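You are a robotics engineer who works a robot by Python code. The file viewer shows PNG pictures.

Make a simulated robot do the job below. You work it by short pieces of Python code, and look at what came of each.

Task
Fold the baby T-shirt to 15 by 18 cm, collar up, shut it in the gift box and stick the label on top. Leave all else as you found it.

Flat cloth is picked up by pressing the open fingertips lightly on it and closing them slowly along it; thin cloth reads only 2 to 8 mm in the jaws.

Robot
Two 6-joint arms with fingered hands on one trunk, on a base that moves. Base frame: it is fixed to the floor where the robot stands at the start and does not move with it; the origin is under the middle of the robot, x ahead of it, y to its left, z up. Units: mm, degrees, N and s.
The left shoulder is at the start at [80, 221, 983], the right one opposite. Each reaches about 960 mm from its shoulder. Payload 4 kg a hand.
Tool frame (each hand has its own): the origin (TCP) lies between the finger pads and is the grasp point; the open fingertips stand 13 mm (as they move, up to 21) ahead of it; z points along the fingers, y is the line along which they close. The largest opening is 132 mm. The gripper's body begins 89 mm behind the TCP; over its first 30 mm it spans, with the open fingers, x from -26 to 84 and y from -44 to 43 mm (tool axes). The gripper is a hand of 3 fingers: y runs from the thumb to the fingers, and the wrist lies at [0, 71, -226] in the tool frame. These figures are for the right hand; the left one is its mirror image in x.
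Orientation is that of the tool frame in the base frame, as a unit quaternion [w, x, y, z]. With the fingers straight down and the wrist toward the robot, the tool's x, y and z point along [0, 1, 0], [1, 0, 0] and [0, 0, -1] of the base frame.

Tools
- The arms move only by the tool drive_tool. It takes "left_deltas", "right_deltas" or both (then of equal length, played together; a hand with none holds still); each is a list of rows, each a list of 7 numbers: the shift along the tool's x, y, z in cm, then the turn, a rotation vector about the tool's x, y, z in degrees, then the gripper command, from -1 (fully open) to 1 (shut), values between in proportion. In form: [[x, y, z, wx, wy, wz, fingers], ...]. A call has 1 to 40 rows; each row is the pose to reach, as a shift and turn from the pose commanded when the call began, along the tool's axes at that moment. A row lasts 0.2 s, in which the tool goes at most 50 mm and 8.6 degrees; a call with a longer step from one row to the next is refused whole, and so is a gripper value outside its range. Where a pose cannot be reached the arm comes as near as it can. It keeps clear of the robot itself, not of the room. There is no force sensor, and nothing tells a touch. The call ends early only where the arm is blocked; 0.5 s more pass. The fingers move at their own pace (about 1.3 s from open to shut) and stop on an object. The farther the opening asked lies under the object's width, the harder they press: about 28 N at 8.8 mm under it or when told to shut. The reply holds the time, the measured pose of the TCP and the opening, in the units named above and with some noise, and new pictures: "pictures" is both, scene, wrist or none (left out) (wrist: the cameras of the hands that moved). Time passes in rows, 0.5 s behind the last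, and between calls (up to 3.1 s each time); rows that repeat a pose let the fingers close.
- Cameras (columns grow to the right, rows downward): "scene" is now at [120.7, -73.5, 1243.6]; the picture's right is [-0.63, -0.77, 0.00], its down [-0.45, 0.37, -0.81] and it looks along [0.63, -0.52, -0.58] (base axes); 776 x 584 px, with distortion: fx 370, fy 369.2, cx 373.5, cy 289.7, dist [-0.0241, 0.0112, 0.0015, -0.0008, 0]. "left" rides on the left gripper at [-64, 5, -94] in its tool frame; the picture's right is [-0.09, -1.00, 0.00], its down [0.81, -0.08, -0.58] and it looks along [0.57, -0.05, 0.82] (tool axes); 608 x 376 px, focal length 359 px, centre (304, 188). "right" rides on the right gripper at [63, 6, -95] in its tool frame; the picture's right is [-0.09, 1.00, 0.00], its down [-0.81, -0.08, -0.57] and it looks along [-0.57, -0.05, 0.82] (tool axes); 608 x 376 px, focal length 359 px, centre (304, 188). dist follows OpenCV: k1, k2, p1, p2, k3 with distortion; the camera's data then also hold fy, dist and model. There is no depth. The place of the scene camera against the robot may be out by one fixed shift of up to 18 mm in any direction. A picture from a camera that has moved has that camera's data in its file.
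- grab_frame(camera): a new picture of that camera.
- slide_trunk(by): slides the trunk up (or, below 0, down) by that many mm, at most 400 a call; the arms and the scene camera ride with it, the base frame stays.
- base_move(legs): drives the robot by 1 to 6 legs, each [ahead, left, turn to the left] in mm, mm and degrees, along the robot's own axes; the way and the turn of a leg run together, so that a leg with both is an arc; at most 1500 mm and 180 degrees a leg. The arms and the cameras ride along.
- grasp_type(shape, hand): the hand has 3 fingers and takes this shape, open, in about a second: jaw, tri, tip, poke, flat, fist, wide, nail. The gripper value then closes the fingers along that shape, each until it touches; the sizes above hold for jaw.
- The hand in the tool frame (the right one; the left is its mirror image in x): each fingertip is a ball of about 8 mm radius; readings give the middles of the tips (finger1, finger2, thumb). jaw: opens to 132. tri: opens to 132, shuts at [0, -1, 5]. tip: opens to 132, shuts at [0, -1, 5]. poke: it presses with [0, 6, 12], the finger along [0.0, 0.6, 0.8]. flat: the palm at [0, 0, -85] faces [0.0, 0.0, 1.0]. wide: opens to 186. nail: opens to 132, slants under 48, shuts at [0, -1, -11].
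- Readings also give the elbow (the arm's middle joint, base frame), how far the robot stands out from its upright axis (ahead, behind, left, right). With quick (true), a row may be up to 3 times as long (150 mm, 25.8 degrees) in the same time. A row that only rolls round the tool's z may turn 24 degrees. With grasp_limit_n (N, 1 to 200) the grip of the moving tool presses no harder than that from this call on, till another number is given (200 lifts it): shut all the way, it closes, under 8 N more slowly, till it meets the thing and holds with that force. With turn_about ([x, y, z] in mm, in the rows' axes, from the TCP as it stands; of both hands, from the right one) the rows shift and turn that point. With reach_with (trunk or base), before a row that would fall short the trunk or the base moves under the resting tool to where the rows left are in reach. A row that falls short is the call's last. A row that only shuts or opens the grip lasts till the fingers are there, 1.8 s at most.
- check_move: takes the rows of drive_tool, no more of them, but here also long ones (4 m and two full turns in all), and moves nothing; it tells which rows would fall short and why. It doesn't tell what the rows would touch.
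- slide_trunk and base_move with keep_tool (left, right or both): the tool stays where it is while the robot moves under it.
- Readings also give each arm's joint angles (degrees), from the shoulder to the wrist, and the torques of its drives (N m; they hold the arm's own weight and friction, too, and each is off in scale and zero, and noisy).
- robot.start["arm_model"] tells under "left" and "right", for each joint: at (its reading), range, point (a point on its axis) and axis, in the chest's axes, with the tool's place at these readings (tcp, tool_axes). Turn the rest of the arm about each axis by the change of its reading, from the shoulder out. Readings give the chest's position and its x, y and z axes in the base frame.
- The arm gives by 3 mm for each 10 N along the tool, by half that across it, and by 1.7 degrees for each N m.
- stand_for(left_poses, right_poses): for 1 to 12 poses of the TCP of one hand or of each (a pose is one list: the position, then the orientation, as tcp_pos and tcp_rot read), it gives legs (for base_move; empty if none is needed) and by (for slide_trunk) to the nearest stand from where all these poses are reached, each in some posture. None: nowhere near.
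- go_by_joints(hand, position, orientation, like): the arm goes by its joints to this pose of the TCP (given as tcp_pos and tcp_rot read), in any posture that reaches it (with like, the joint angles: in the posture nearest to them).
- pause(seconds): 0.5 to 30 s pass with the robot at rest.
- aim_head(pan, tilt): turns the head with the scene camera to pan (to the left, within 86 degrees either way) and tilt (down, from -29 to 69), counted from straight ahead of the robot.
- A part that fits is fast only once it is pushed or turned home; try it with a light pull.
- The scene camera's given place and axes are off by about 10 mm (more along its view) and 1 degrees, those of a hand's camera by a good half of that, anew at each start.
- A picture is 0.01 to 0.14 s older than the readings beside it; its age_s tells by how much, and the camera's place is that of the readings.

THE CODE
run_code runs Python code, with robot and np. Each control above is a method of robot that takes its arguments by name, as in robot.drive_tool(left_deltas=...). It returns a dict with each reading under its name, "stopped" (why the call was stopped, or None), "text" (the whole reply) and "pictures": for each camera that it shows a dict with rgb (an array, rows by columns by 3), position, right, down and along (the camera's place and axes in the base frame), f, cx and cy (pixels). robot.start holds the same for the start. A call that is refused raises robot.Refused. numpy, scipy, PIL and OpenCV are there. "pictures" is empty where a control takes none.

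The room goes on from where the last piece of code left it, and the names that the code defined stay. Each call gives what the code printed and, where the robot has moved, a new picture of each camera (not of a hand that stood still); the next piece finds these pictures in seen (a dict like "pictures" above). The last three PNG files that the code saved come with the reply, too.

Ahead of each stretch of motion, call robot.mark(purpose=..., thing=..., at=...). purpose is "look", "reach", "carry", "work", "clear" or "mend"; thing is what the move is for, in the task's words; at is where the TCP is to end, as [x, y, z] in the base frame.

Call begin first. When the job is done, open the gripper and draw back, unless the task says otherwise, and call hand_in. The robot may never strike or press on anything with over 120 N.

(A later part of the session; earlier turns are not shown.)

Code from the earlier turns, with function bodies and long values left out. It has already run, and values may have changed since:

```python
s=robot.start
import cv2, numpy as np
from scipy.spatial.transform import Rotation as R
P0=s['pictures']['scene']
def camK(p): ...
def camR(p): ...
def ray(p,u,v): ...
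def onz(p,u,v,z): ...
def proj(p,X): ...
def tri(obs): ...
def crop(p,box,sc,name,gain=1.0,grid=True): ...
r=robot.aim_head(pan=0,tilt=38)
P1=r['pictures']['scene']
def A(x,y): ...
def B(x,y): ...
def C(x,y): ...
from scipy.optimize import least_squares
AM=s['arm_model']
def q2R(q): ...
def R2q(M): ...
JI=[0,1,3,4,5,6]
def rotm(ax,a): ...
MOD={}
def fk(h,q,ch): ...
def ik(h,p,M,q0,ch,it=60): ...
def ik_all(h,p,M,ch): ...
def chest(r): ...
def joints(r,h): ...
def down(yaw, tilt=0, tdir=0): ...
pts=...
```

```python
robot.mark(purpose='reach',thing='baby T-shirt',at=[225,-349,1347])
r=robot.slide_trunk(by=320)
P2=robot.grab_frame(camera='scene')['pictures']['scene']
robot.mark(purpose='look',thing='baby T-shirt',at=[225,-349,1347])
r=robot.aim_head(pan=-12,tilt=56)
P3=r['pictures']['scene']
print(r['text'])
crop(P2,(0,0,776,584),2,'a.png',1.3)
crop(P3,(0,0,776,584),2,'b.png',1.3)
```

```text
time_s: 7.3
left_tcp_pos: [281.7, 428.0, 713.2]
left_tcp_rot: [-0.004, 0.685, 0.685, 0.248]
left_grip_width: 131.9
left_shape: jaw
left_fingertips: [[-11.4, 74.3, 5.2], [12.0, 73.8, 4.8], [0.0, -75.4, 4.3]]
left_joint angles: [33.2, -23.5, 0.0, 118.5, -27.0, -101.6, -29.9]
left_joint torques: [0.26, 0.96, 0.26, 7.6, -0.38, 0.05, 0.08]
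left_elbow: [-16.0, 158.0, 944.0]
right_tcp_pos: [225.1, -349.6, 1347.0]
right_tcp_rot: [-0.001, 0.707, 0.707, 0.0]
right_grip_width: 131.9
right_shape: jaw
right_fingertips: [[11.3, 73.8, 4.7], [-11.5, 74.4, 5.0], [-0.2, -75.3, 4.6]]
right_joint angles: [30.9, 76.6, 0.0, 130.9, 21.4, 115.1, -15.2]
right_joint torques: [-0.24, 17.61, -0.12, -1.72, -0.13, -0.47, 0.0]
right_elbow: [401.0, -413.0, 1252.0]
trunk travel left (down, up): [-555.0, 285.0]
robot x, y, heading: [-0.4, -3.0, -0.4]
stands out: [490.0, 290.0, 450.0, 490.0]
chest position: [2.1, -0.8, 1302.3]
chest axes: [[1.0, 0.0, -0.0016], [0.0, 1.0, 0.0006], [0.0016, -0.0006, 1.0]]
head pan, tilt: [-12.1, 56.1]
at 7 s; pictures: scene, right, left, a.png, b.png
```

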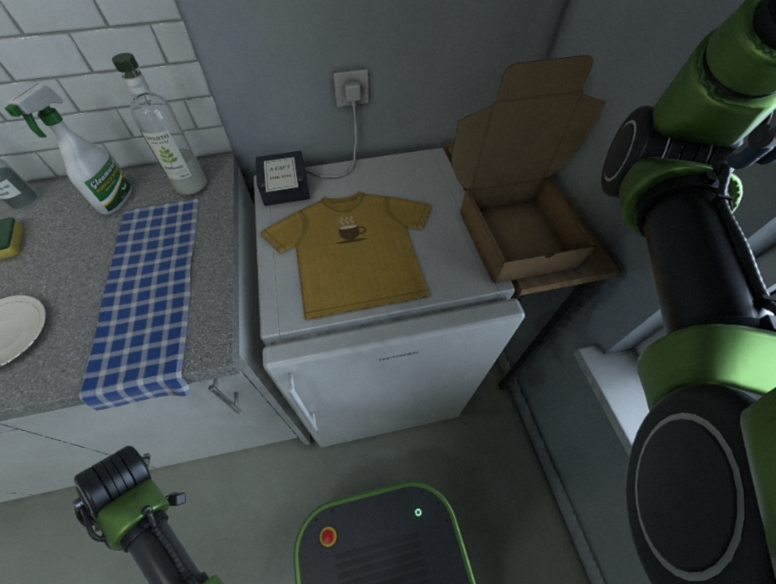

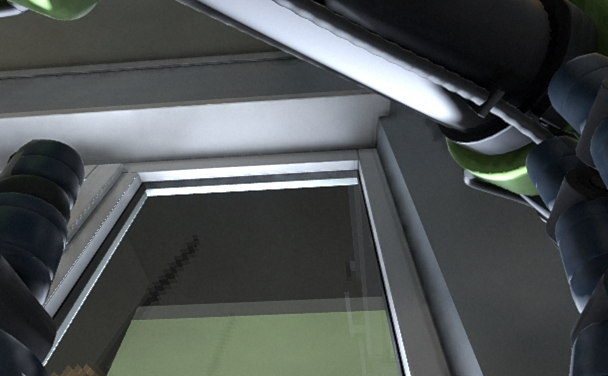

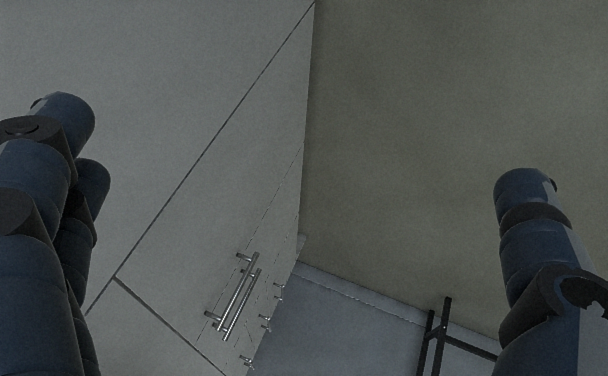

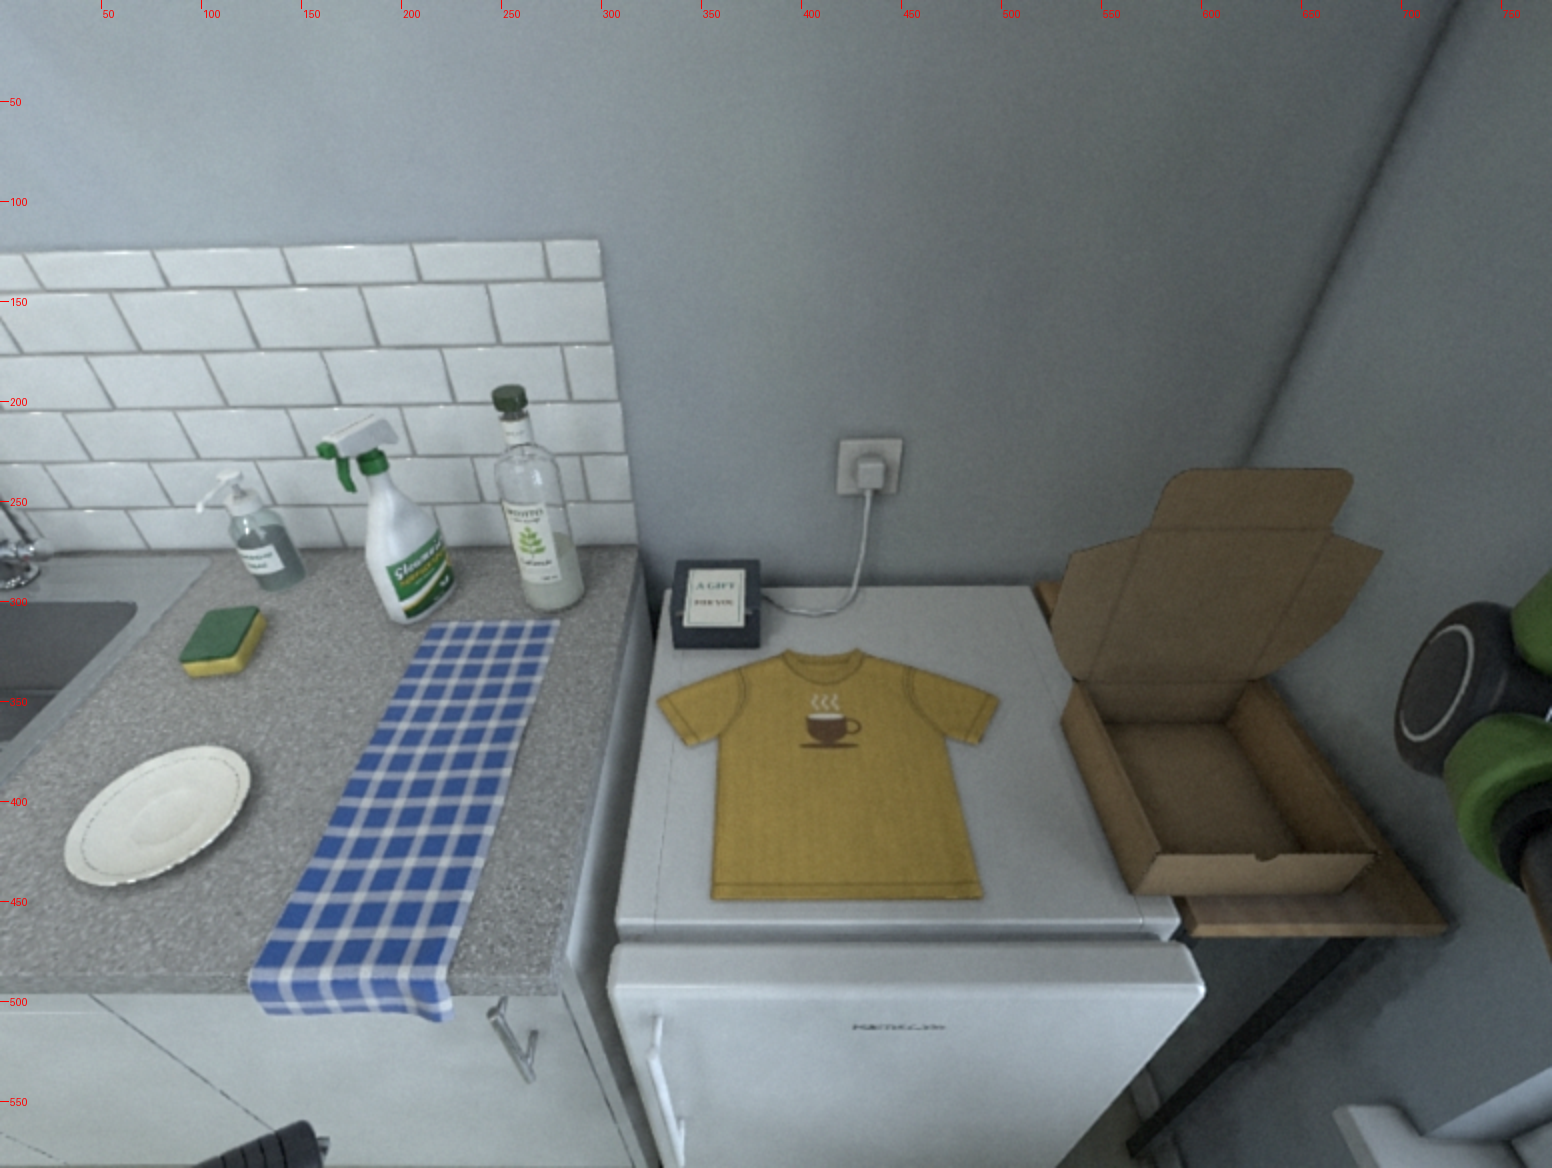

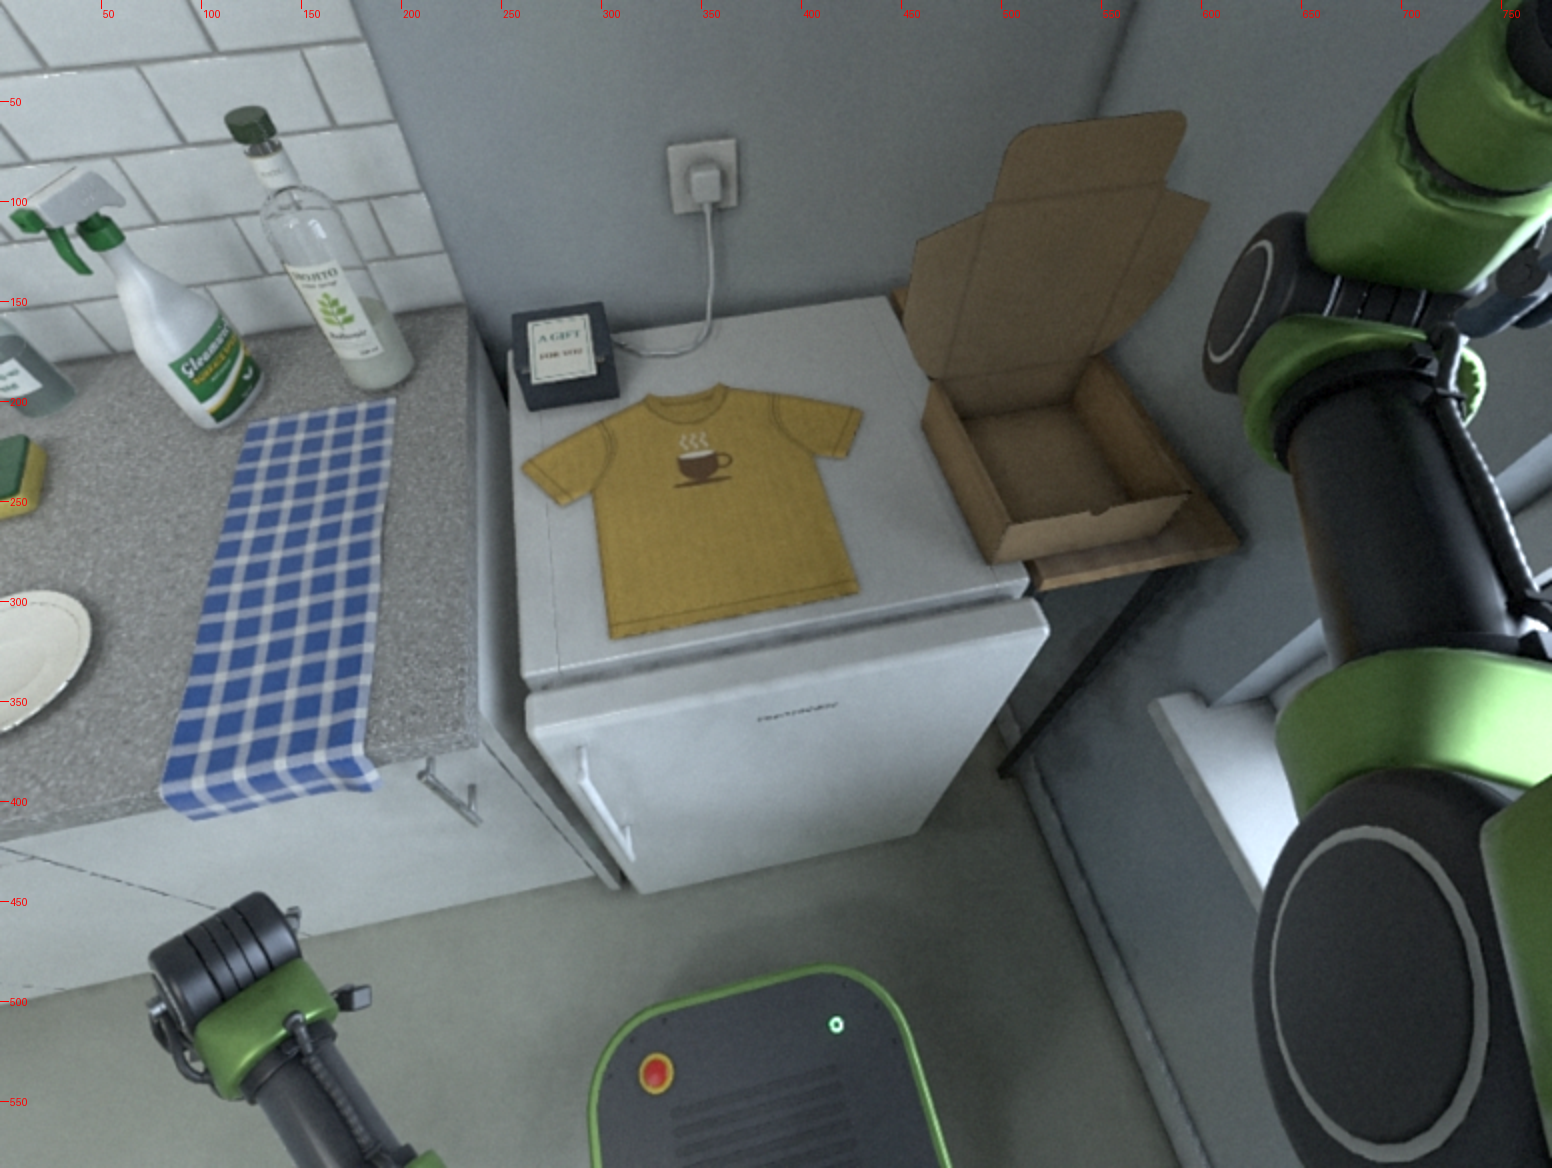

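```python
crop(P2,(300,265,520,475),6,'a.png',1.5)
crop(P3,(245,135,455,345),6,'b.png',1.5)
crop(P2,(505,225,735,480),5,'c.png',2.2)
```

```text
at 7 s; pictures: a.png, b.png, c.png
```

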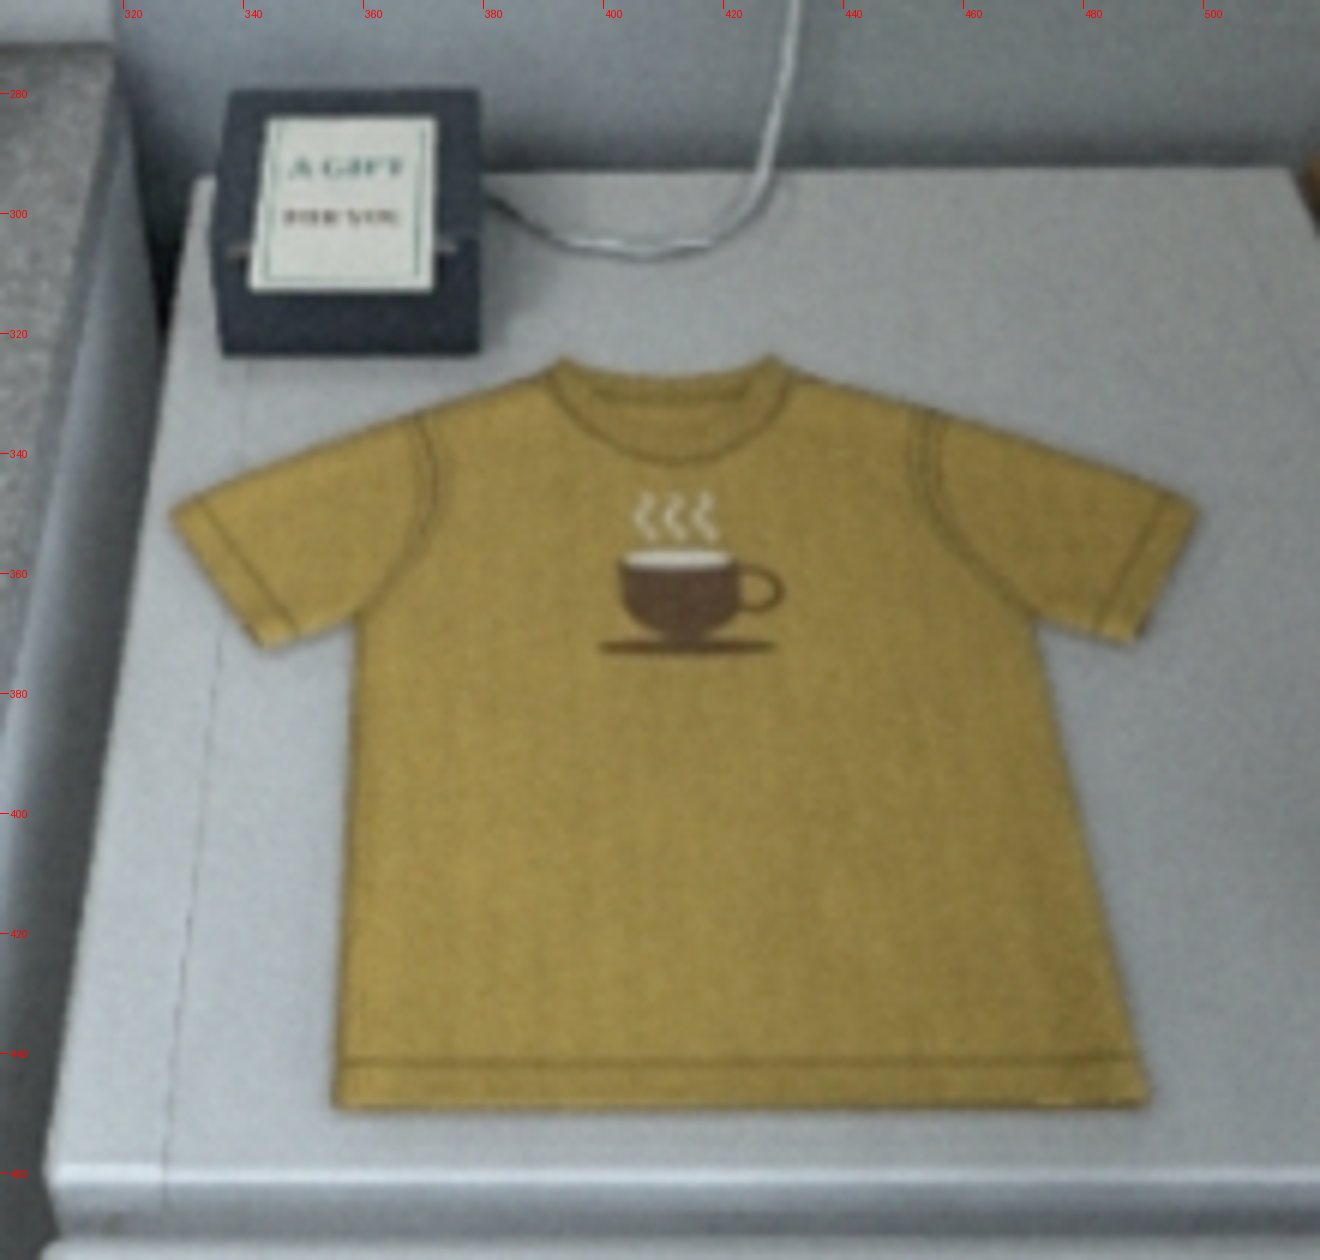

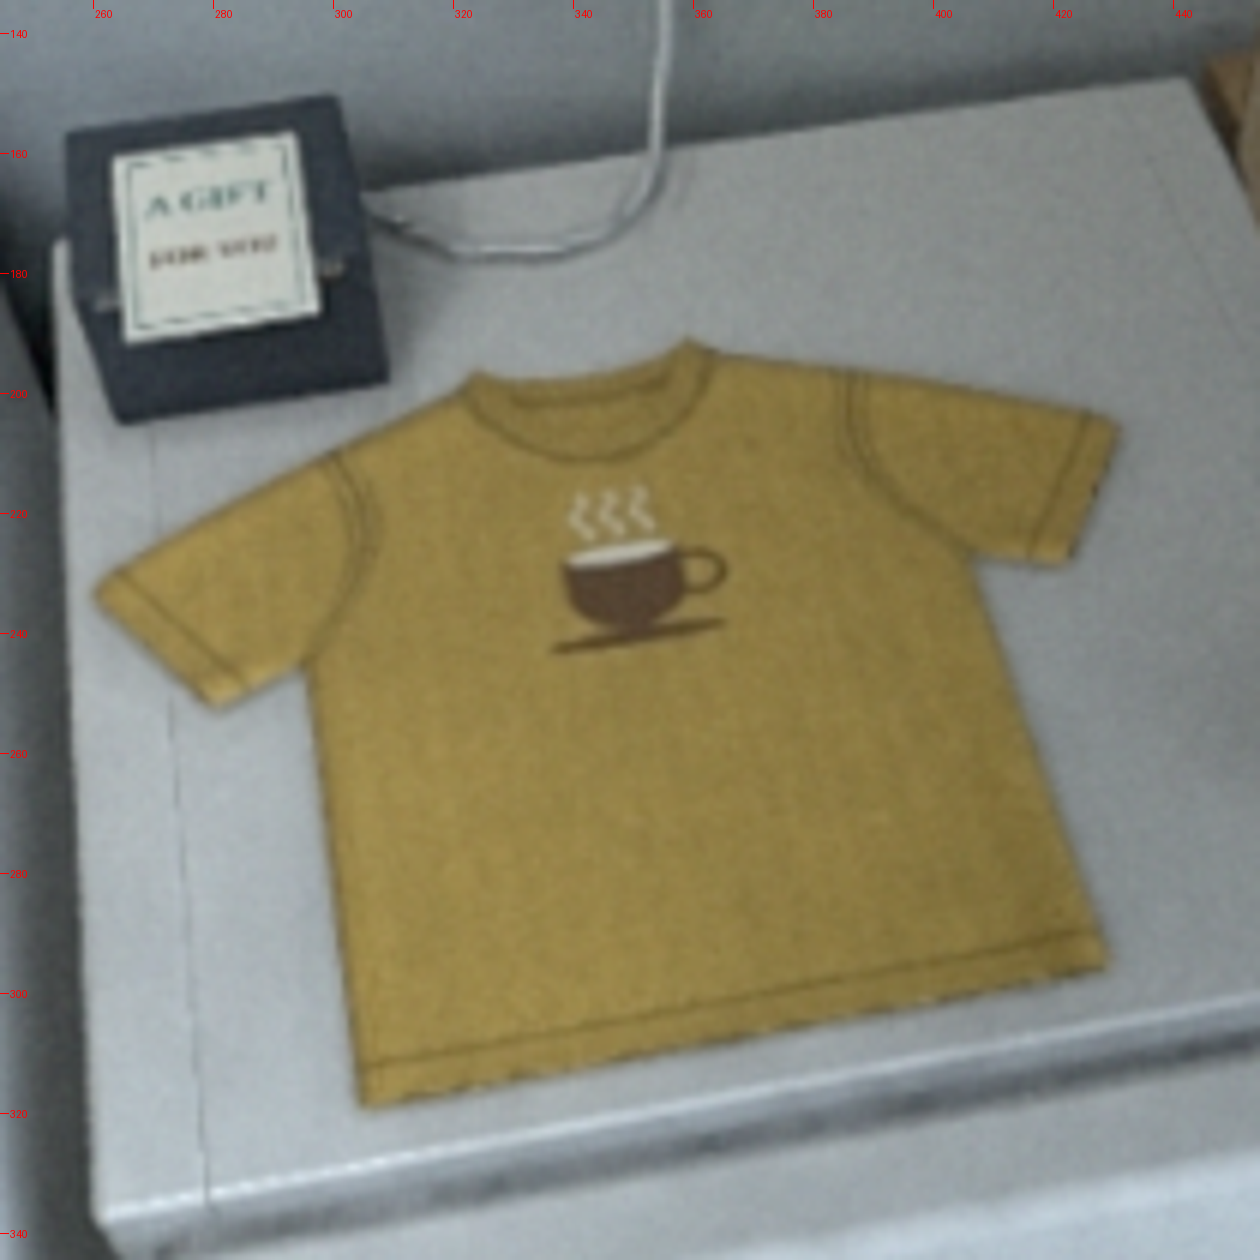

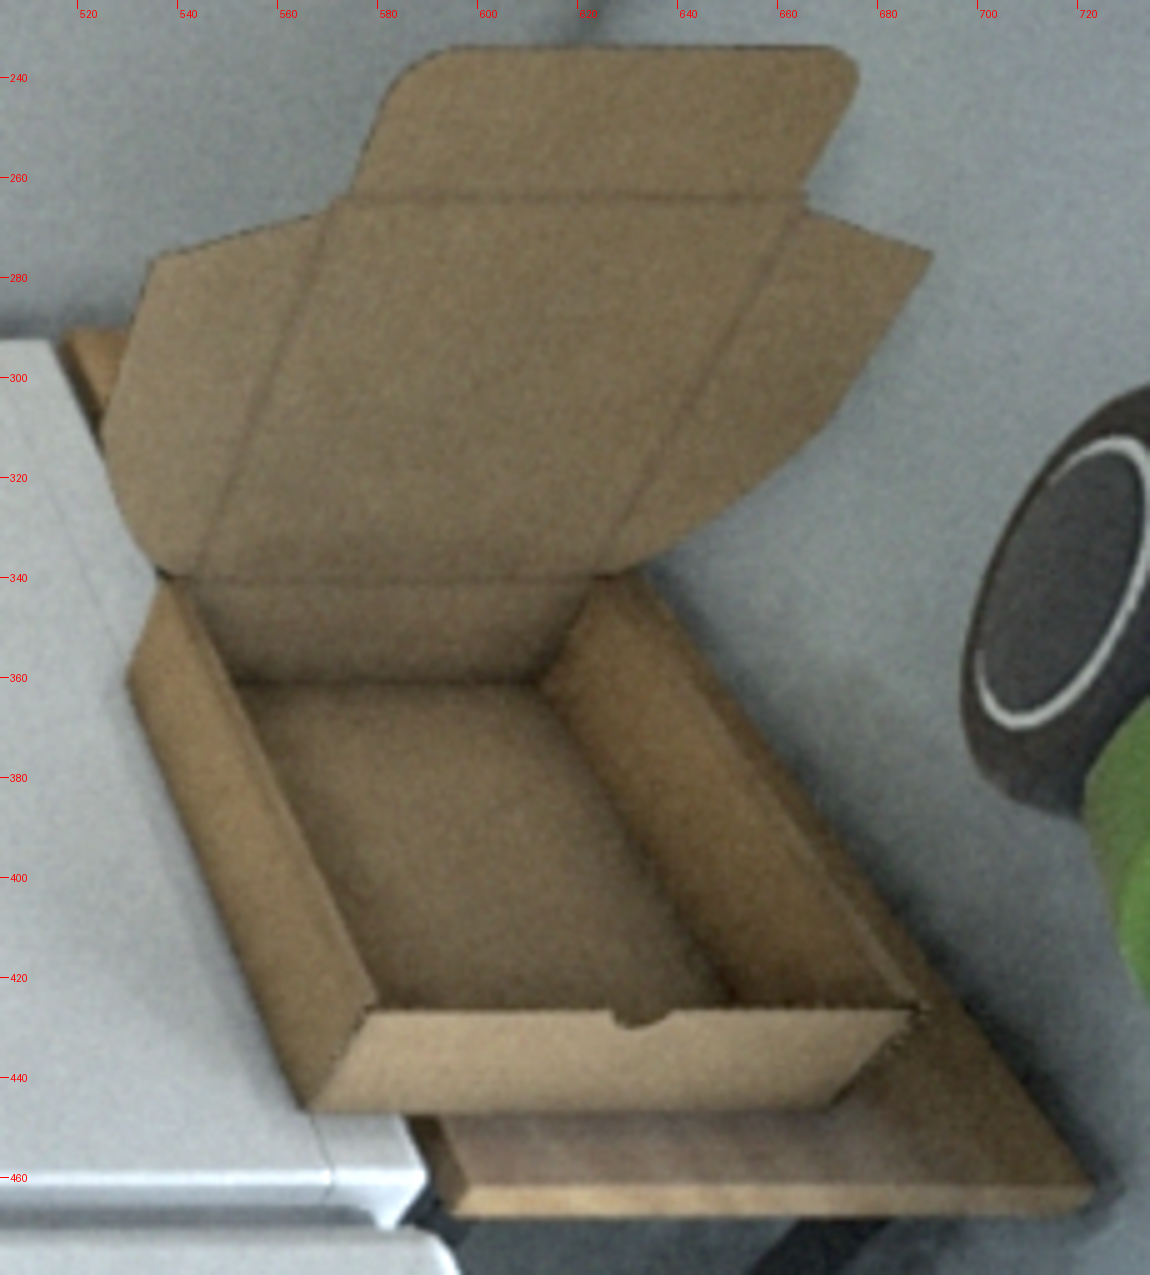

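```python
crop(P3,(430,45,640,320),5,'a.png',2.4)
```

```text
at 7 s; pictures: a.png
```

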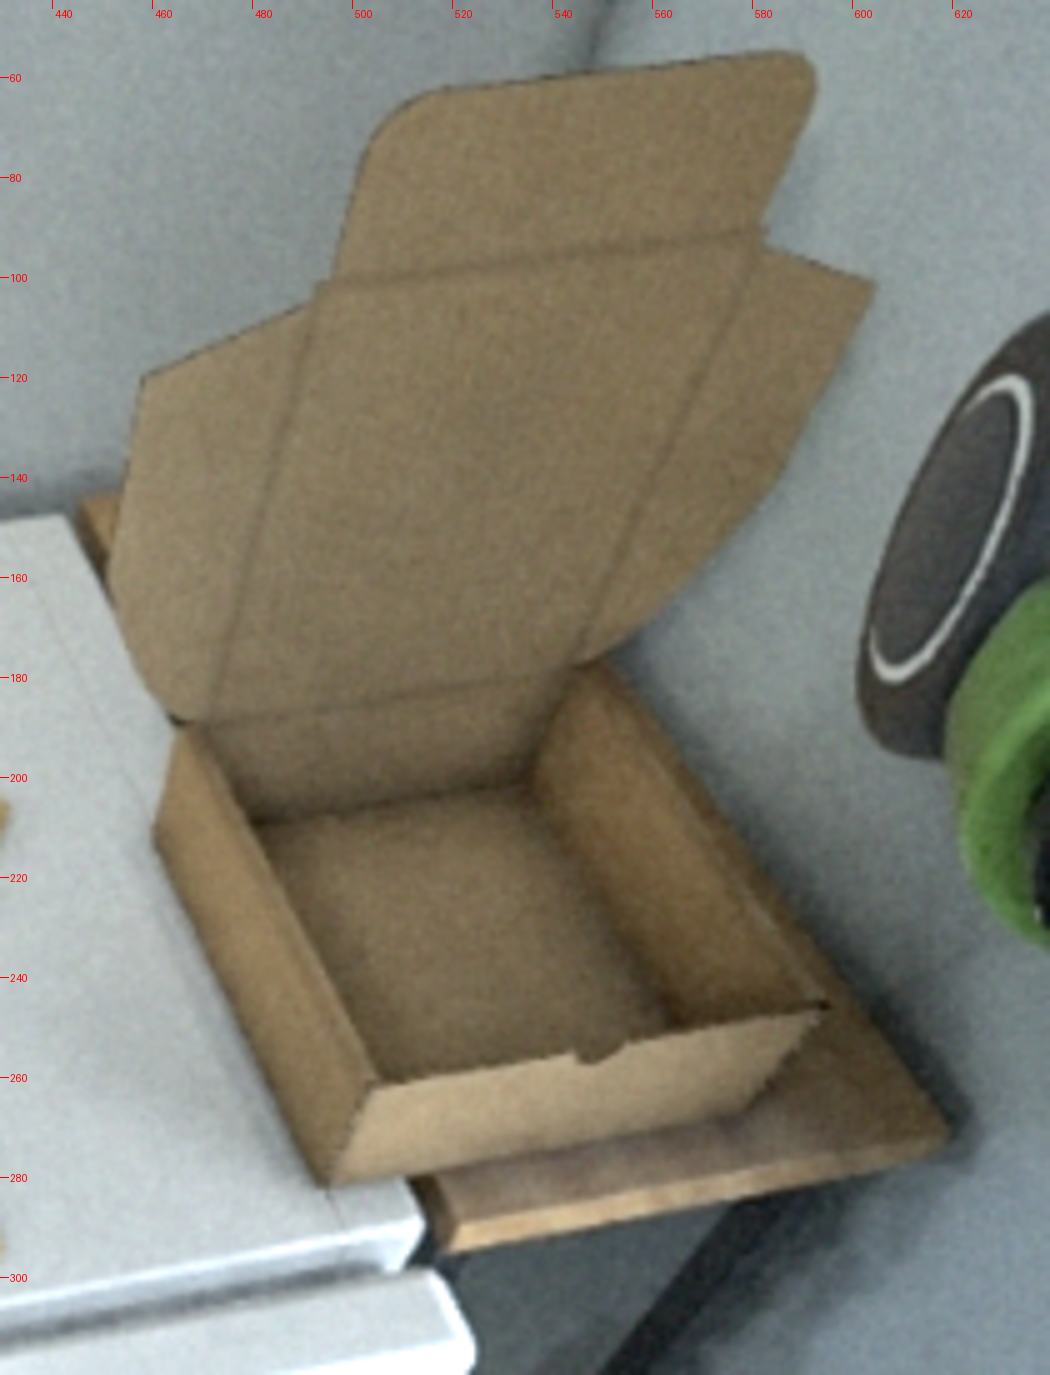

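```python
def cv_(x0,y0,sc): return lambda x,y:(x0+x/sc-.5,y0+y/sc-.5)
D=cv_(300,265,6);E=cv_(245,135,6);F=cv_(505,225,5);G=cv_(430,45,5);H=cv_(550,0,3.5)
OBS={k:[(P1,*a),(P0,*b)] for k,(a,b) in pts_.items()} if False else {}
def add(k,**kw):
    for n,uv in kw.items(): OBS.setdefault(k,[]).append((globals()[n],*uv))
add('hemL',P1=A(274,934),P0=B(335,1062),P2=D(333,1108),P3=E(360,1109))
add('hemR',P1=A(1210,922),P0=B(1292,570),P2=D(1153,1105),P3=E(1112,967))
add('slR_top',P1=A(1205,447),P0=B(1183,172),P2=D(1199,508),P3=E(1121,423))
add('slR_bot',P1=A(1150,546),P0=B(1160,273),P2=D(1137,644),P3=E(1070,565))
add('slL_top',P1=A(114,458),P2=D(169,513),P3=E(94,593))
add('pitR',P1=A(1040,537),P0=B(1062,295),P2=D(1036,624),P3=E(972,560))
add('pitL',P1=A(310,540),P0=B(267,607),P2=D(356,623),P3=E(306,669))
add('slL_bot',P1=A(205,556),P0=B(125,683),P2=D(267,650),P3=E(218,710))
add('colL',P1=A(530,343),P0=B(495,300),P2=D(563,355),P3=E(476,370))
add('colR',P1=A(745,340),P0=B(735,220),P2=D(772,352),P3=E(689,338))
add('saucL',P1=A(567,553),P0=B(595,497),P2=D(598,648),P3=E(550,652))
add('saucR',P1=A(765,551),P0=B(803,417),P2=D(777,647),P3=E(726,622))
add('lab_fr',P1=A(391,224),P0=B(236,241),P2=D(433,290),P3=E(321,314))
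add('lab_br',P1=A(396,112),P0=B(219,116),P2=D(436,119),P3=E(295,131))
add('lab_fl',P1=A(198,225),P2=D(249,291),P3=E(126,343))
add('lab_bl',P1=A(226,113),P2=D(267,119),P3=E(112,157))
add('disp_fr_bot',P1=A(444,343),P0=B(385,332),P2=D(481,355),P3=E(389,381))
add('disp_fl_bot',P1=A(177,346),P2=D(223,357),P3=E(119,424))
add('disp_br_top',P1=A(443,95),P0=B(277,84),P2=D(480,89),P3=E(337,94))
add('disp_bl_top',P1=A(188,97),P2=D(230,90),P3=E(65,133))
add('peel_r',P1=A(420,199),P0=B(274,203),P2=D(457,248),P3=E(343,267))
add('peel_l',P1=A(178,203),P2=D(228,251),P3=E(95,303))
add('fridge_br',P1=A(1262,214),P0=C(143,817),P2=D(1289,167),P3=E(1187,77))
add('box_fl_bot',P1=H(294,1162),P0=C(610,1243),P2=F(305,1108),P3=G(325,1188))
add('box_fl_top',P1=H(378,1025),P0=C(606,1076),P2=F(371,1008),P3=G(371,1084))
add('box_bl_bot',P1=H(75,875),P0=C(312,1012),P2=F(127,680),P3=G(153,835))
add('box_fr_top',P2=F(920,1008),P3=G(826,1005))
add('box_fr_bot',P2=F(828,1108),P3=G(742,1110))
add('in_br_bot',P1=H(450,872),P0=C(657,884),P2=F(541,682),P3=G(531,783))
add('hingeL',P1=H(140,756),P0=C(312,868),P2=F(197,580),P3=G(207,724))
add('hingeR',P1=H(513,752),P0=C(648,752),P2=F(597,577),P3=G(573,668))
add('lid_tl',P1=H(318,277),P0=C(235,321),P2=F(333,197),P3=G(316,285))
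add('lid_tr',P0=C(637,267),P2=F(810,196),P3=G(768,226))
add('wingL',P1=H(137,357),P0=C(83,437),P2=F(153,259),P3=G(143,377))
add('wingR',P0=C(749,326),P2=F(935,252),P3=G(877,283))
add('wingL2',P1=H(70,575),P0=C(133,682),P2=F(102,432),P3=G(107,580))
add('notchL',P1=H(617,1028),P2=F(611,1010),P3=G(575,1051))
add('notchR',P1=H(678,1028),P2=F(672,1010),P3=G(626,1043))
add('shelf_fr',P2=F(1094,1184),P3=G(950,1130))
def fixcam(p,c):
    q=dict(p); M=camR(p); M=R.from_matrix(M).as_matrix()
    q['position']=np.array(p['position'])+M@c[3:6]+(c[6:9] if len(c)>6 else 0); M=M@R.from_rotvec(np.radians(c[:3])).as_matrix()
    q['right'],q['down'],q['along']=M.T; return q
def res(c):
    e=[];zs=[]
    for k,o in OBS.items():
        oo=[(fixcam(p,c),u,v) for p,u,v in o]; X,_=tri(oo)
        for p,u,v in oo: e+=list(proj(p,X)[0]-[u,v])
        if k[:2] in('he','sl','pi','co','sa'): zs.append(X[2])
    return np.r_[np.array(e)/0.4,(np.array(zs)-np.mean(zs))/1.5,c[:3]/1,c[3:]/8]
sol=least_squares(res,np.zeros(6),loss='soft_l1',diff_step=None,x_scale=[1,1,1,10,10,10]); CS=sol.x
print(CS.round(2).tolist(),np.sqrt(np.diag(np.linalg.inv(sol.jac.T@sol.jac))).round(2).tolist())
PT={}
for k,o in OBS.items():
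    X,e=tri([(fixcam(p,CS),u,v) for p,u,v in o]); PT[k]=X; print(k,X,np.abs(e).max())
```

```text
[-0.41, -0.33, 1.13, -9.17, -4.65, -5.67] [0.06, 0.05, 0.04, 0.74, 1.25, 0.64]
hemL [518.1  56.3 862.5] 0.5
hemR [ 512.4 -212.   865.3] 0.4
slR_top [ 773.3 -299.2  864.6] 0.3
slR_bot [ 698.9 -253.4  868. ] 0.3
slL_top [779.7 133.5 865.3] 0.2
pitR [ 712.1 -216.9  865.7] 0.7
pitL [720.1  53.4 864.1] 0.2
slL_bot [702.9  89.1 869.1] 0.8
colL [874.2 -37.2 862.8] 0.3
colR [ 872.9 -131.8  862.7] 0.2
saucL [703.3 -41.9 866.9] 0.3
saucR [ 702.1 -112.7  866.7] 0.4
lab_fr [838.8  21.3 936. ] 0.5
lab_br [956.   19.2 937.2] 0.3
lab_fl [840.   98.4 936.6] 0.2
lab_bl [956.9  96.7 938.2] 0.2
disp_fr_bot [873.3   0.6 865. ] 0.3
disp_fl_bot [875.8 117.7 864.4] 0.2
disp_br_top [980.8  -1.6 935. ] 0.2
disp_bl_top [980.6 115.8 937.1] 0.1
peel_r [869.5   9.8 932.6] 0.2
peel_l [870.8 109.8 933. ] 0.3
fridge_br [1001.8 -407.   860. ] 0.2
box_fl_bot [ 515.8 -361.8  861.7] 0.4
box_fl_top [ 515.4 -362.7  935.5] 0.3
box_bl_bot [ 734.9 -363.1  863.9] 0.4
box_fr_top [ 513.3 -569.   931.5] 0.1
box_fr_bot [ 504.9 -554.9  874.3] 1.0
in_br_bot [ 723.6 -560.4  868.2] 0.7
hingeL [ 735.  -376.   933.9] 1.1
hingeR [ 727.1 -559.6  938.3] 0.4
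lid_tl [ 731.4 -372.6 1151.5] 0.4
lid_tr [ 727.9 -558.2 1151.5] 0.4
wingL [ 732.9 -309.4 1122.1] 0.3
wingR [ 728.1 -622.4 1121.6] 0.3
wingL2 [ 728.7 -307.9 1032.8] 1.0
notchL [ 513.  -452.   934.3] 0.3
notchR [ 512.4 -474.6  934.3] 0.2
shelf_fr [ 483.5 -654.9  855. ] 0.1
at 7 s; pictures: none, as the robot has not moved
```

```python
Q0,Q1,Q2,Q3=[fixcam(p,CS) for p in(P0,P1,P2,P3)]
for n,o in {'door_tl':[(Q1,270,386),(Q2,304,492),(Q3,263,364)],'door_tr':[(Q1,694,386),(Q2,602,494),(Q3,524,314),(Q0,416,328)],
 'door_bl':[(Q1,329,574),(Q3,320,446)],'door_br':[(Q1,536,574),(Q3,458,416),(Q0,403,537)],'handle_top':[(Q1,300,430),(Q2,326,527),(Q3,291,391)],
 'counter_fr':[(Q1,234,375),(Q2,279,488),(Q3,239,368)],'counter_br':[(Q1,304,167),(Q2,318,272),(Q3,233,152)],'sill':[(Q2,667,555),(Q3,575,351)],
 'bottle_cap':[(Q1,214,24),(Q2,254,196),(Q3,124,58)],'cab_handle':[(Q1,188,404),(Q2,246,506),(Q3,213,386)],'plug':[(Q1,446,111),(Q2,435,238),(Q3,353,93),(Q0,121,157)],'leg':[(Q1,602,542),(Q2,567,572),(Q3,502,386),(Q0,435,471)]}.items():
    print(n,*tri(o))
for uv in[(515,410),(560,510),(585,580)]: print('floor/wall',onz(Q3,*uv,0))
for z in(200,300):
  print([onz(Q3,*uv,z) for uv in[(365,495),(410,482),(295,560),(470,575)]])
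print(onz(Q3,330,350,860),onz(Q3,330,335,860),onz(Q3,258,250,860))
```

```text
door_tl [445.6 150.6 845.5] [array([ 0.3, -0.2]), array([-0.4, -0.2]), array([0.3, 0.3])]
door_tr [ 431.1 -398.4  847.3] [array([-0.8,  0. ]), array([0.2, 0.1]), array([0.5, 0.4]), array([-0.5, -0.4])]
door_bl [468.9 163.5 -89.1] [array([ 0.1, -0.1]), array([-0.1,  0.1])]
door_br [ 419.6 -388.8   73.4] [array([-0.5,  1.1]), array([0.1, 0.7]), array([-0.5, -2.1])]
handle_top [387.1 104.4 834.5] [array([-0.2,  0.5]), array([0. , 1.9]), array([-0.3, -1.8])]
counter_fr [435.7 187.9 880.1] [array([-0.7,  0.6]), array([0.3, 1.4]), array([-0.2, -1.6])]
counter_br [1040.5  179.1  921.1] [array([0.2, 0.1]), array([0.6, 0.3]), array([-0.9, -0.3])]
sill [ 387.9 -583.   656.3] [array([ 0.9, -0. ]), array([-0.6,  0.2])]
bottle_cap [ 927.9  279.1 1218.2] [array([ 0.6, -0. ]), array([ 0.2, -0.1]), array([-0.8,  0.3])]
cab_handle [425.1 253.3 838.4] [array([ 1.1, -0.5]), array([ 0.7, -0.1]), array([-1.3,  0.7])]
plug [1011.7 -152.8 1049. ] [array([0.5, 0.1]), array([-0.3, -0.2]), array([-0.4,  0.3]), array([ 0.5, -0.4])]
leg [ 523.5 -648.4  -37.4] [array([-1.3, -0.2]), array([0.5, 1.8]), array([ 0.1, -0.4]), array([-0.1, -1.1])]
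floor/wall [ 406.6 -642.9   -0. ]
floor/wall [  42.2 -650.     0. ]
floor/wall [-156.4 -633.1    0. ]
[array([229.8,  14. , 200. ]), array([ 233.5, -135.1,  200. ]), array([110.7, 249.6, 200. ]), array([ -36.2, -237.4,  200. ])]
[array([221.8,  12.1, 300. ]), array([ 225.1, -125.7,  300. ]), array([111.6, 230.1, 300. ]), array([ -24.3, -220.4,  300. ])]
[439.   16.2 860. ] [471.5  11.  860. ] [732.  142.1 860. ]
at 7 s; pictures: none, as the robot has not moved
```

```python
ZT=861.
ENV={'fridge':([435,-410,0],[1005,150,ZT]),'counter':([430,180,0],[1045,1500,922]),'disp':([873,-2,ZT],[982,118,938]),'label':([838,19,932],[880,99,939]),
'rwall':([-900,-900,0],[1100,-660,2400]),'sill':([-600,-700,620],[390,-580,660]),'bwall':([1040,-900,0],[1200,1500,2400]),'shelf':([483,-660,835],[1005,-415,ZT]),
'boxL':([513,-372,ZT],[735,-362,936]),'boxR':([513,-570,ZT],[735,-560,936]),'boxF':([512,-570,ZT],[516,-362,936]),'lid':([727,-560,ZT],[735,-372,1223]),
'wings':([727,-623,980],[735,-308,1140]),'bottle':([885,235,922],[970,322,1225]),'plug':([1005,-175,880],[1045,-130,1075]),'handle':([378,90,640],[435,120,842])}
def spheres(h,q,ch,op=40):
    x,T,pts,axs=fk(h,q,ch); sg=1 if h=='right' else -1; S=[]
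    for t in np.linspace(0,1,5): S.append((*(pts[1]*(1-t)+pts[2]*t),65,0))
    for t in np.linspace(0.15,1,7): S.append((*(pts[2]*(1-t)+pts[4]*t),50 if t<.9 else 58,1))
    for p,rr,k in[((0,26,-172),48,2),((0,0,-128),46,2),((sg*65,6,-100),24,3),((sg*40,6,-110),22,3)]: S.append((*(x+T@np.array(p,float)),rr,k))
    w=op/2+8
    for sx,sy in((12,1),(-12,1),(0,-1)):
        for (yy,zz,rr) in((w,8,8),(w*.85+12,-15,11),(w*.7+20,-40,13),(w*.35+24,-65,13)): S.append((*(x+T@np.array([sx,sy*yy,zz])),rr,4))
    return np.array(S)
NM=['upper','fore','hand','cam','finger']
def clear_env(S,skip=()):
    best=(1e9,'')
    for n,(lo,hi) in ENV.items():
        d=np.linalg.norm(np.maximum(0,np.maximum(np.array(lo)-S[:,:3],S[:,:3]-np.array(hi))),axis=1)-S[:,3]
        if n in('fridge','shelf') or n in skip: d=np.where(S[:,4]==4,1e9,d)
        i=d.argmin()
        if d[i]<best[0]: best=(round(float(d[i])),NM[int(S[i,4])]+'-'+n)
    return best
def clear_arms(S1,S2):
    d=np.linalg.norm(S1[:,None,:3]-S2[None,:,:3],axis=2)-S1[:,None,3]-S2[None,:,3]; i,j=np.unravel_index(d.argmin(),d.shape)
    return round(float(d.min())),NM[int(S1[i,4])]+'-'+NM[int(S2[j,4])]
def margin(h,q): rg=MOD[h]['rng']; return np.minimum(q-rg[:,0],rg[:,1]-q).min()
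def evalseq(ch,seq,q0):
    q=dict(q0)
    for name,d in seq:
        S={};out=name
        for h,(p,M) in d.items():
            q[h],e=ik(h,np.array(p,float),M,q[h],ch); S[h]=spheres(h,q[h],ch)
            out+=f' | {h[0]} {q[h].round().astype(int).tolist()} e{e:.0f} {clear_env(S[h])}'
        if len(S)==2: out+=f' || {clear_arms(S["left"],S["right"])}'
        print(out)
zp=ZT+18
for bx,by,bz in[(140,-130,1303),(140,-130,1400)]:
  ch=(np.array([bx,by,bz],float),np.eye(3)); print(bx,by,bz)
  seq=[('pinch',{'left':((805,-5,zp),down(95)),'right':((535,-5,zp),down(-90))}),
   ('hang',{'left':((800,20,zp+300),down(95,25,-90)),'right':((530,20,zp+300),down(-90,25,90))}),
   ('hang0',{'left':((800,20,zp+300),down(95)),'right':((530,20,zp+300),down(-90))}),
   ('lay',{'left':((800,-265,zp+10),down(95)),'right':((530,-265,zp+10),down(-90,25,90))}),
   ('pinch2',{'left':((745,0,zp),down(95)),'right':((535,-70,zp),down(-90))}),
   ('lay2',{'left':((745,-240,zp+10),down(95)),'right':((535,-170,zp+10),down(-90,25,90))}),
   ('hem',{'left':((530,-140,zp),down(135,12,-90)),'right':((530,-240,zp),down(-155,12,90))}),
   ('hem2',{'left':((850,-140,zp+15),down(135,12,-90)),'right':((850,-240,zp+15),down(-155,12,90))})]
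  evalseq(ch,seq,{'left':np.array([0,40,70,44,-100,120.]),'right':np.array([0,10,110,44,-100,120.])})
```

```text
140 -130 1303
pinch | l [-3, 35, 75, 40, -101, 109] e0 (12, 'finger-label') | r [-41, 12, 112, 29, -95, 141] e0 (89, 'upper-fridge') || (-7, 'fore-hand')
hang | l [9, 55, 84, 76, -112, 138] e0 (109, 'fore-bottle') | r [-34, 38, 129, 52, -107, 168] e0 (104, 'upper-fridge') || (33, 'upper-finger')
hang0 | l [0, 61, 84, 53, -115, 134] e59 (132, 'cam-bwall') | r [-43, 49, 116, 37, -115, 167] e78 (163, 'upper-fridge') || (-13, 'upper-finger')
lay | l [-26, 47, 56, 34, -81, 123] e0 (32, 'hand-wings') | r [13, -5, 125, 73, -113, 113] e0 (26, 'finger-boxF') || (144, 'hand-cam')
pinch2 | l [-2, 26, 91, 42, -106, 113] e0 (26, 'cam-label') | r [-34, 6, 119, 33, -99, 137] e0 (94, 'cam-fridge') || (56, 'fore-hand')
lay2 | l [-27, 36, 76, 33, -89, 128] e0 (23, 'hand-wings') | r [-4, -6, 125, 66, -99, 119] e0 (64, 'fore-boxF') || (58, 'fore-hand')
hem | l [-27, -7, 132, 19, -79, 170] e0 (81, 'cam-fridge') | r [-8, -14, 139, 20, -83, 172] e0 (26, 'cam-boxL') || (45, 'finger-finger')
hem2 | l [-13, 38, 71, 31, -70, 151] e0 (57, 'cam-disp') | r [-3, 33, 79, 24, -73, 164] e0 (-46, 'fore-wings') || (45, 'finger-finger')
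140 -130 1400
pinch | l [-3, 33, 63, 40, -90, 100] e0 (12, 'finger-label') | r [-41, 7, 102, 30, -81, 134] e0 (94, 'cam-fridge') || (24, 'fore-hand')
hang | l [9, 45, 84, 73, -109, 128] e0 (109, 'fore-bottle') | r [-34, 23, 129, 49, -98, 157] e0 (154, 'upper-fridge') || (18, 'upper-finger')
hang0 | l [0, 50, 86, 48, -115, 126] e30 (140, 'cam-bwall') | r [-44, 35, 119, 32, -115, 159] e23 (192, 'upper-fridge') || (-48, 'upper-finger')
lay | l [-26, 48, 38, 37, -67, 112] e0 (32, 'hand-wings') | r [13, -9, 112, 68, -107, 96] e0 (26, 'finger-boxF') || (144, 'hand-cam')
pinch2 | l [-2, 22, 80, 40, -95, 104] e0 (26, 'cam-label') | r [-34, 1, 109, 33, -85, 128] e0 (94, 'cam-fridge') || (71, 'fore-hand')
lay2 | l [-27, 33, 64, 34, -76, 120] e0 (23, 'hand-wings') | r [-4, -10, 112, 65, -92, 103] e0 (74, 'fore-boxL') || (80, 'fore-hand')
hem | l [-27, -13, 119, 22, -63, 163] e0 (81, 'cam-fridge') | r [-8, -20, 126, 22, -65, 165] e0 (26, 'cam-boxL') || (45, 'finger-finger')
hem2 | l [-13, 36, 57, 35, -57, 142] e0 (57, 'cam-disp') | r [-3, 31, 67, 27, -60, 157] e0 (-48, 'fore-wings') || (45, 'finger-finger')
at 7 s; pictures: none, as the robot has not moved
```

```python
def rz(a): return rotm([0,0,1],np.radians(a))
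def twirl(t,yl=90,yr=-90):
    # t 0..1 : rotation; centre moves, lifts
    c=np.array([688,-155,zp])*(1-t)+np.array([812,-60,zp+305])*t
    a=90*t; d=rz(a)@np.array([153,0,0])
    return {'left':(c+d,down(yl+a,35*t,0)),'right':(c-d,down(yr+a,45*t,0))}
for bx,by,bz in[(140,-80,1303),(120,-140,1303),(140,-140,1370)]:
  ch=(np.array([bx,by,bz],float),np.eye(3)); print(bx,by,bz)
  yl=75
  seq=[(f't{t}',twirl(t,yl)) for t in(0,.25,.5,.75,1)]+[
   ('lay',{'left':((515,93,zp+10),down(yl+90,35)),'right':((515,-213,zp+10),down(0,45))}),
   ('roll',{'left':((650,53,zp+60),down(yl+90,15)),'right':((615,-213,zp+60),down(-90,25))}),
   ('pinch2',{'left':((770,0,zp),down(160)),'right':((700,-213,zp),down(-158))}),
   ('lay2',{'left':((535,0,zp+10),down(160,30)),'right':((600,-213,zp+10),down(-158,30))}),
   ('hem',{'left':((630,-213,zp),down(90)),'right':((535,-213,zp),down(-100))}),
   ('hem2',{'left':((630,105,zp+15),down(90)),'right':((535,105,zp+15),down(-100))})]
  evalseq(ch,seq,{'left':np.array([0,40,70,44,-100,120.]),'right':np.array([0,10,110,44,-100,120.])})
```

```text
140 -80 1303
t0 | l [-20, 58, 34, 40, -88, 94] e0 (76, 'cam-plug') | r [-13, -1, 128, 42, -110, 124] e0 (94, 'cam-fridge') || (112, 'upper-hand')
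t0.25 | l [-14, 45, 71, 35, -91, 116] e0 (35, 'finger-disp') | r [-7, 10, 132, 52, -115, 109] e78 (73, 'upper-fridge') || (127, 'fore-cam')
t0.5 | l [-8, 39, 93, 28, -88, 133] e0 (70, 'finger-label') | r [-1, 27, 129, 61, -115, 96] e173 (56, 'upper-boxF') || (127, 'hand-finger')
t0.75 | l [-5, 36, 110, 19, -86, 151] e0 (52, 'upper-counter') | r [0, 43, 122, 55, -115, 71] e247 (71, 'upper-boxF') || (161, 'hand-finger')
t1 | l [-4, 36, 123, 6, -85, 169] e0 (51, 'upper-counter') | r [-11, 52, 119, -3, -115, 7] e276 (140, 'upper-wings') || (191, 'hand-cam')
lay | l [-15, -43, 145, -11, -28, 172] e39 (37, 'finger-counter') | r [-25, -21, 145, -2, -115, 24] e24 (75, 'hand-fridge') || (170, 'hand-cam')
roll | l [-13, 1, 133, -1, -79, 172] e16 (81, 'upper-handle') | r [-3, -1, 136, 40, -104, 105] e0 (102, 'finger-boxL') || (181, 'hand-hand')
pinch2 | l [-14, 23, 96, 4, -79, 172] e9 (32, 'finger-label') | r [-8, 12, 112, 9, -85, 169] e0 (10, 'cam-wings') || (133, 'hand-hand')
lay2 | l [-40, -27, 141, -31, -52, 172] e106 (102, 'finger-handle') | r [-16, -22, 137, -1, -46, 170] e0 (75, 'cam-boxL') || (128, 'hand-hand')
hem | l [-35, 23, 96, 32, -93, 134] e0 (65, 'upper-fridge') | r [-3, -4, 132, 42, -110, 125] e0 (94, 'cam-fridge') || (-24, 'hand-cam')
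hem2 | l [5, 12, 115, 48, -115, 113] e28 (25, 'fore-counter') | r [-48, 18, 107, 20, -89, 154] e0 (25, 'finger-counter') || (-24, 'fore-hand')
120 -140 1303
t0 | l [-14, 58, 32, 40, -91, 90] e0 (76, 'cam-plug') | r [-22, 4, 122, 38, -105, 129] e0 (94, 'cam-fridge') || (86, 'upper-hand')
t0.25 | l [-8, 46, 68, 37, -93, 111] e0 (35, 'finger-disp') | r [-16, 14, 126, 46, -115, 112] e47 (80, 'upper-fridge') || (114, 'fore-hand')
t0.5 | l [-2, 41, 90, 32, -89, 128] e0 (70, 'finger-label') | r [-11, 29, 123, 51, -115, 94] e143 (60, 'upper-boxF') || (143, 'hand-finger')
t0.75 | l [2, 38, 106, 25, -85, 146] e0 (75, 'upper-counter') | r [-9, 44, 117, 41, -115, 66] e220 (72, 'upper-boxL') || (161, 'hand-finger')
t1 | l [4, 38, 119, 13, -83, 166] e0 (70, 'upper-counter') | r [-17, 55, 106, -3, -115, 14] e220 (141, 'upper-boxF') || (176, 'hand-cam')
lay | l [13, -39, 143, 38, -37, 133] e0 (36, 'cam-counter') | r [-35, -13, 139, -3, -115, 34] e37 (77, 'hand-fridge') || (164, 'hand-cam')
roll | l [-2, 2, 131, 8, -80, 168] e0 (89, 'upper-handle') | r [-13, 3, 131, 34, -99, 111] e0 (102, 'finger-boxL') || (180, 'hand-hand')
pinch2 | l [-6, 24, 94, 9, -79, 168] e0 (34, 'finger-label') | r [-16, 16, 106, 4, -82, 172] e10 (9, 'cam-wings') || (132, 'hand-hand')
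lay2 | l [-19, -30, 142, -7, -43, 172] e18 (92, 'finger-handle') | r [-28, -15, 132, -15, -50, 172] e43 (83, 'cam-boxL') || (131, 'hand-hand')
hem | l [-27, 21, 99, 35, -97, 129] e0 (71, 'upper-fridge') | r [-13, 0, 127, 38, -105, 131] e0 (94, 'cam-fridge') || (-24, 'hand-cam')
hem2 | l [13, 16, 109, 49, -115, 107] e47 (31, 'finger-counter') | r [-51, 26, 94, 19, -84, 155] e0 (25, 'finger-counter') || (-35, 'fore-hand')
140 -140 1370
t0 | l [-15, 54, 29, 40, -85, 85] e0 (76, 'cam-plug') | r [-23, -3, 118, 37, -96, 123] e0 (94, 'cam-fridge') || (110, 'upper-hand')
t0.25 | l [-8, 39, 69, 37, -88, 108] e0 (35, 'finger-disp') | r [-17, 4, 124, 41, -115, 103] e2 (122, 'fore-wings') || (130, 'fore-hand')
t0.5 | l [-2, 33, 92, 33, -84, 125] e0 (70, 'finger-label') | r [-13, 18, 124, 42, -115, 84] e103 (77, 'finger-wings') || (149, 'hand-cam')
t0.75 | l [2, 28, 109, 25, -79, 143] e0 (99, 'upper-counter') | r [-11, 33, 120, 31, -115, 57] e184 (95, 'upper-boxF') || (173, 'hand-finger')
t1 | l [4, 27, 123, 14, -76, 164] e0 (91, 'upper-counter') | r [-17, 44, 109, -3, -115, 15] e184 (140, 'finger-bwall') || (170, 'hand-cam')
lay | l [15, -43, 133, 56, -30, 112] e0 (36, 'cam-counter') | r [-38, -20, 132, -3, -108, 37] e0 (73, 'hand-fridge') || (173, 'hand-cam')
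roll | l [-2, -7, 128, 9, -67, 166] e0 (98, 'finger-counter') | r [-14, -6, 128, 33, -88, 104] e0 (102, 'finger-boxL') || (180, 'hand-hand')
pinch2 | l [-7, 18, 91, 9, -71, 167] e0 (34, 'finger-label') | r [-16, 10, 103, 4, -73, 172] e9 (9, 'cam-wings') || (132, 'hand-hand')
lay2 | l [-22, -35, 134, -15, -30, 172] e50 (94, 'finger-handle') | r [-30, -20, 125, -23, -39, 172] e77 (85, 'finger-boxL') || (130, 'hand-hand')
hem | l [-29, 15, 96, 34, -89, 125] e0 (82, 'cam-wings') | r [-14, -8, 123, 36, -95, 124] e0 (94, 'cam-fridge') || (-24, 'hand-cam')
hem2 | l [13, 9, 106, 45, -115, 98] e13 (25, 'finger-counter') | r [-52, 20, 91, 18, -75, 154] e0 (25, 'finger-counter') || (-24, 'fore-hand')
at 7 s; pictures: none, as the robot has not moved
```

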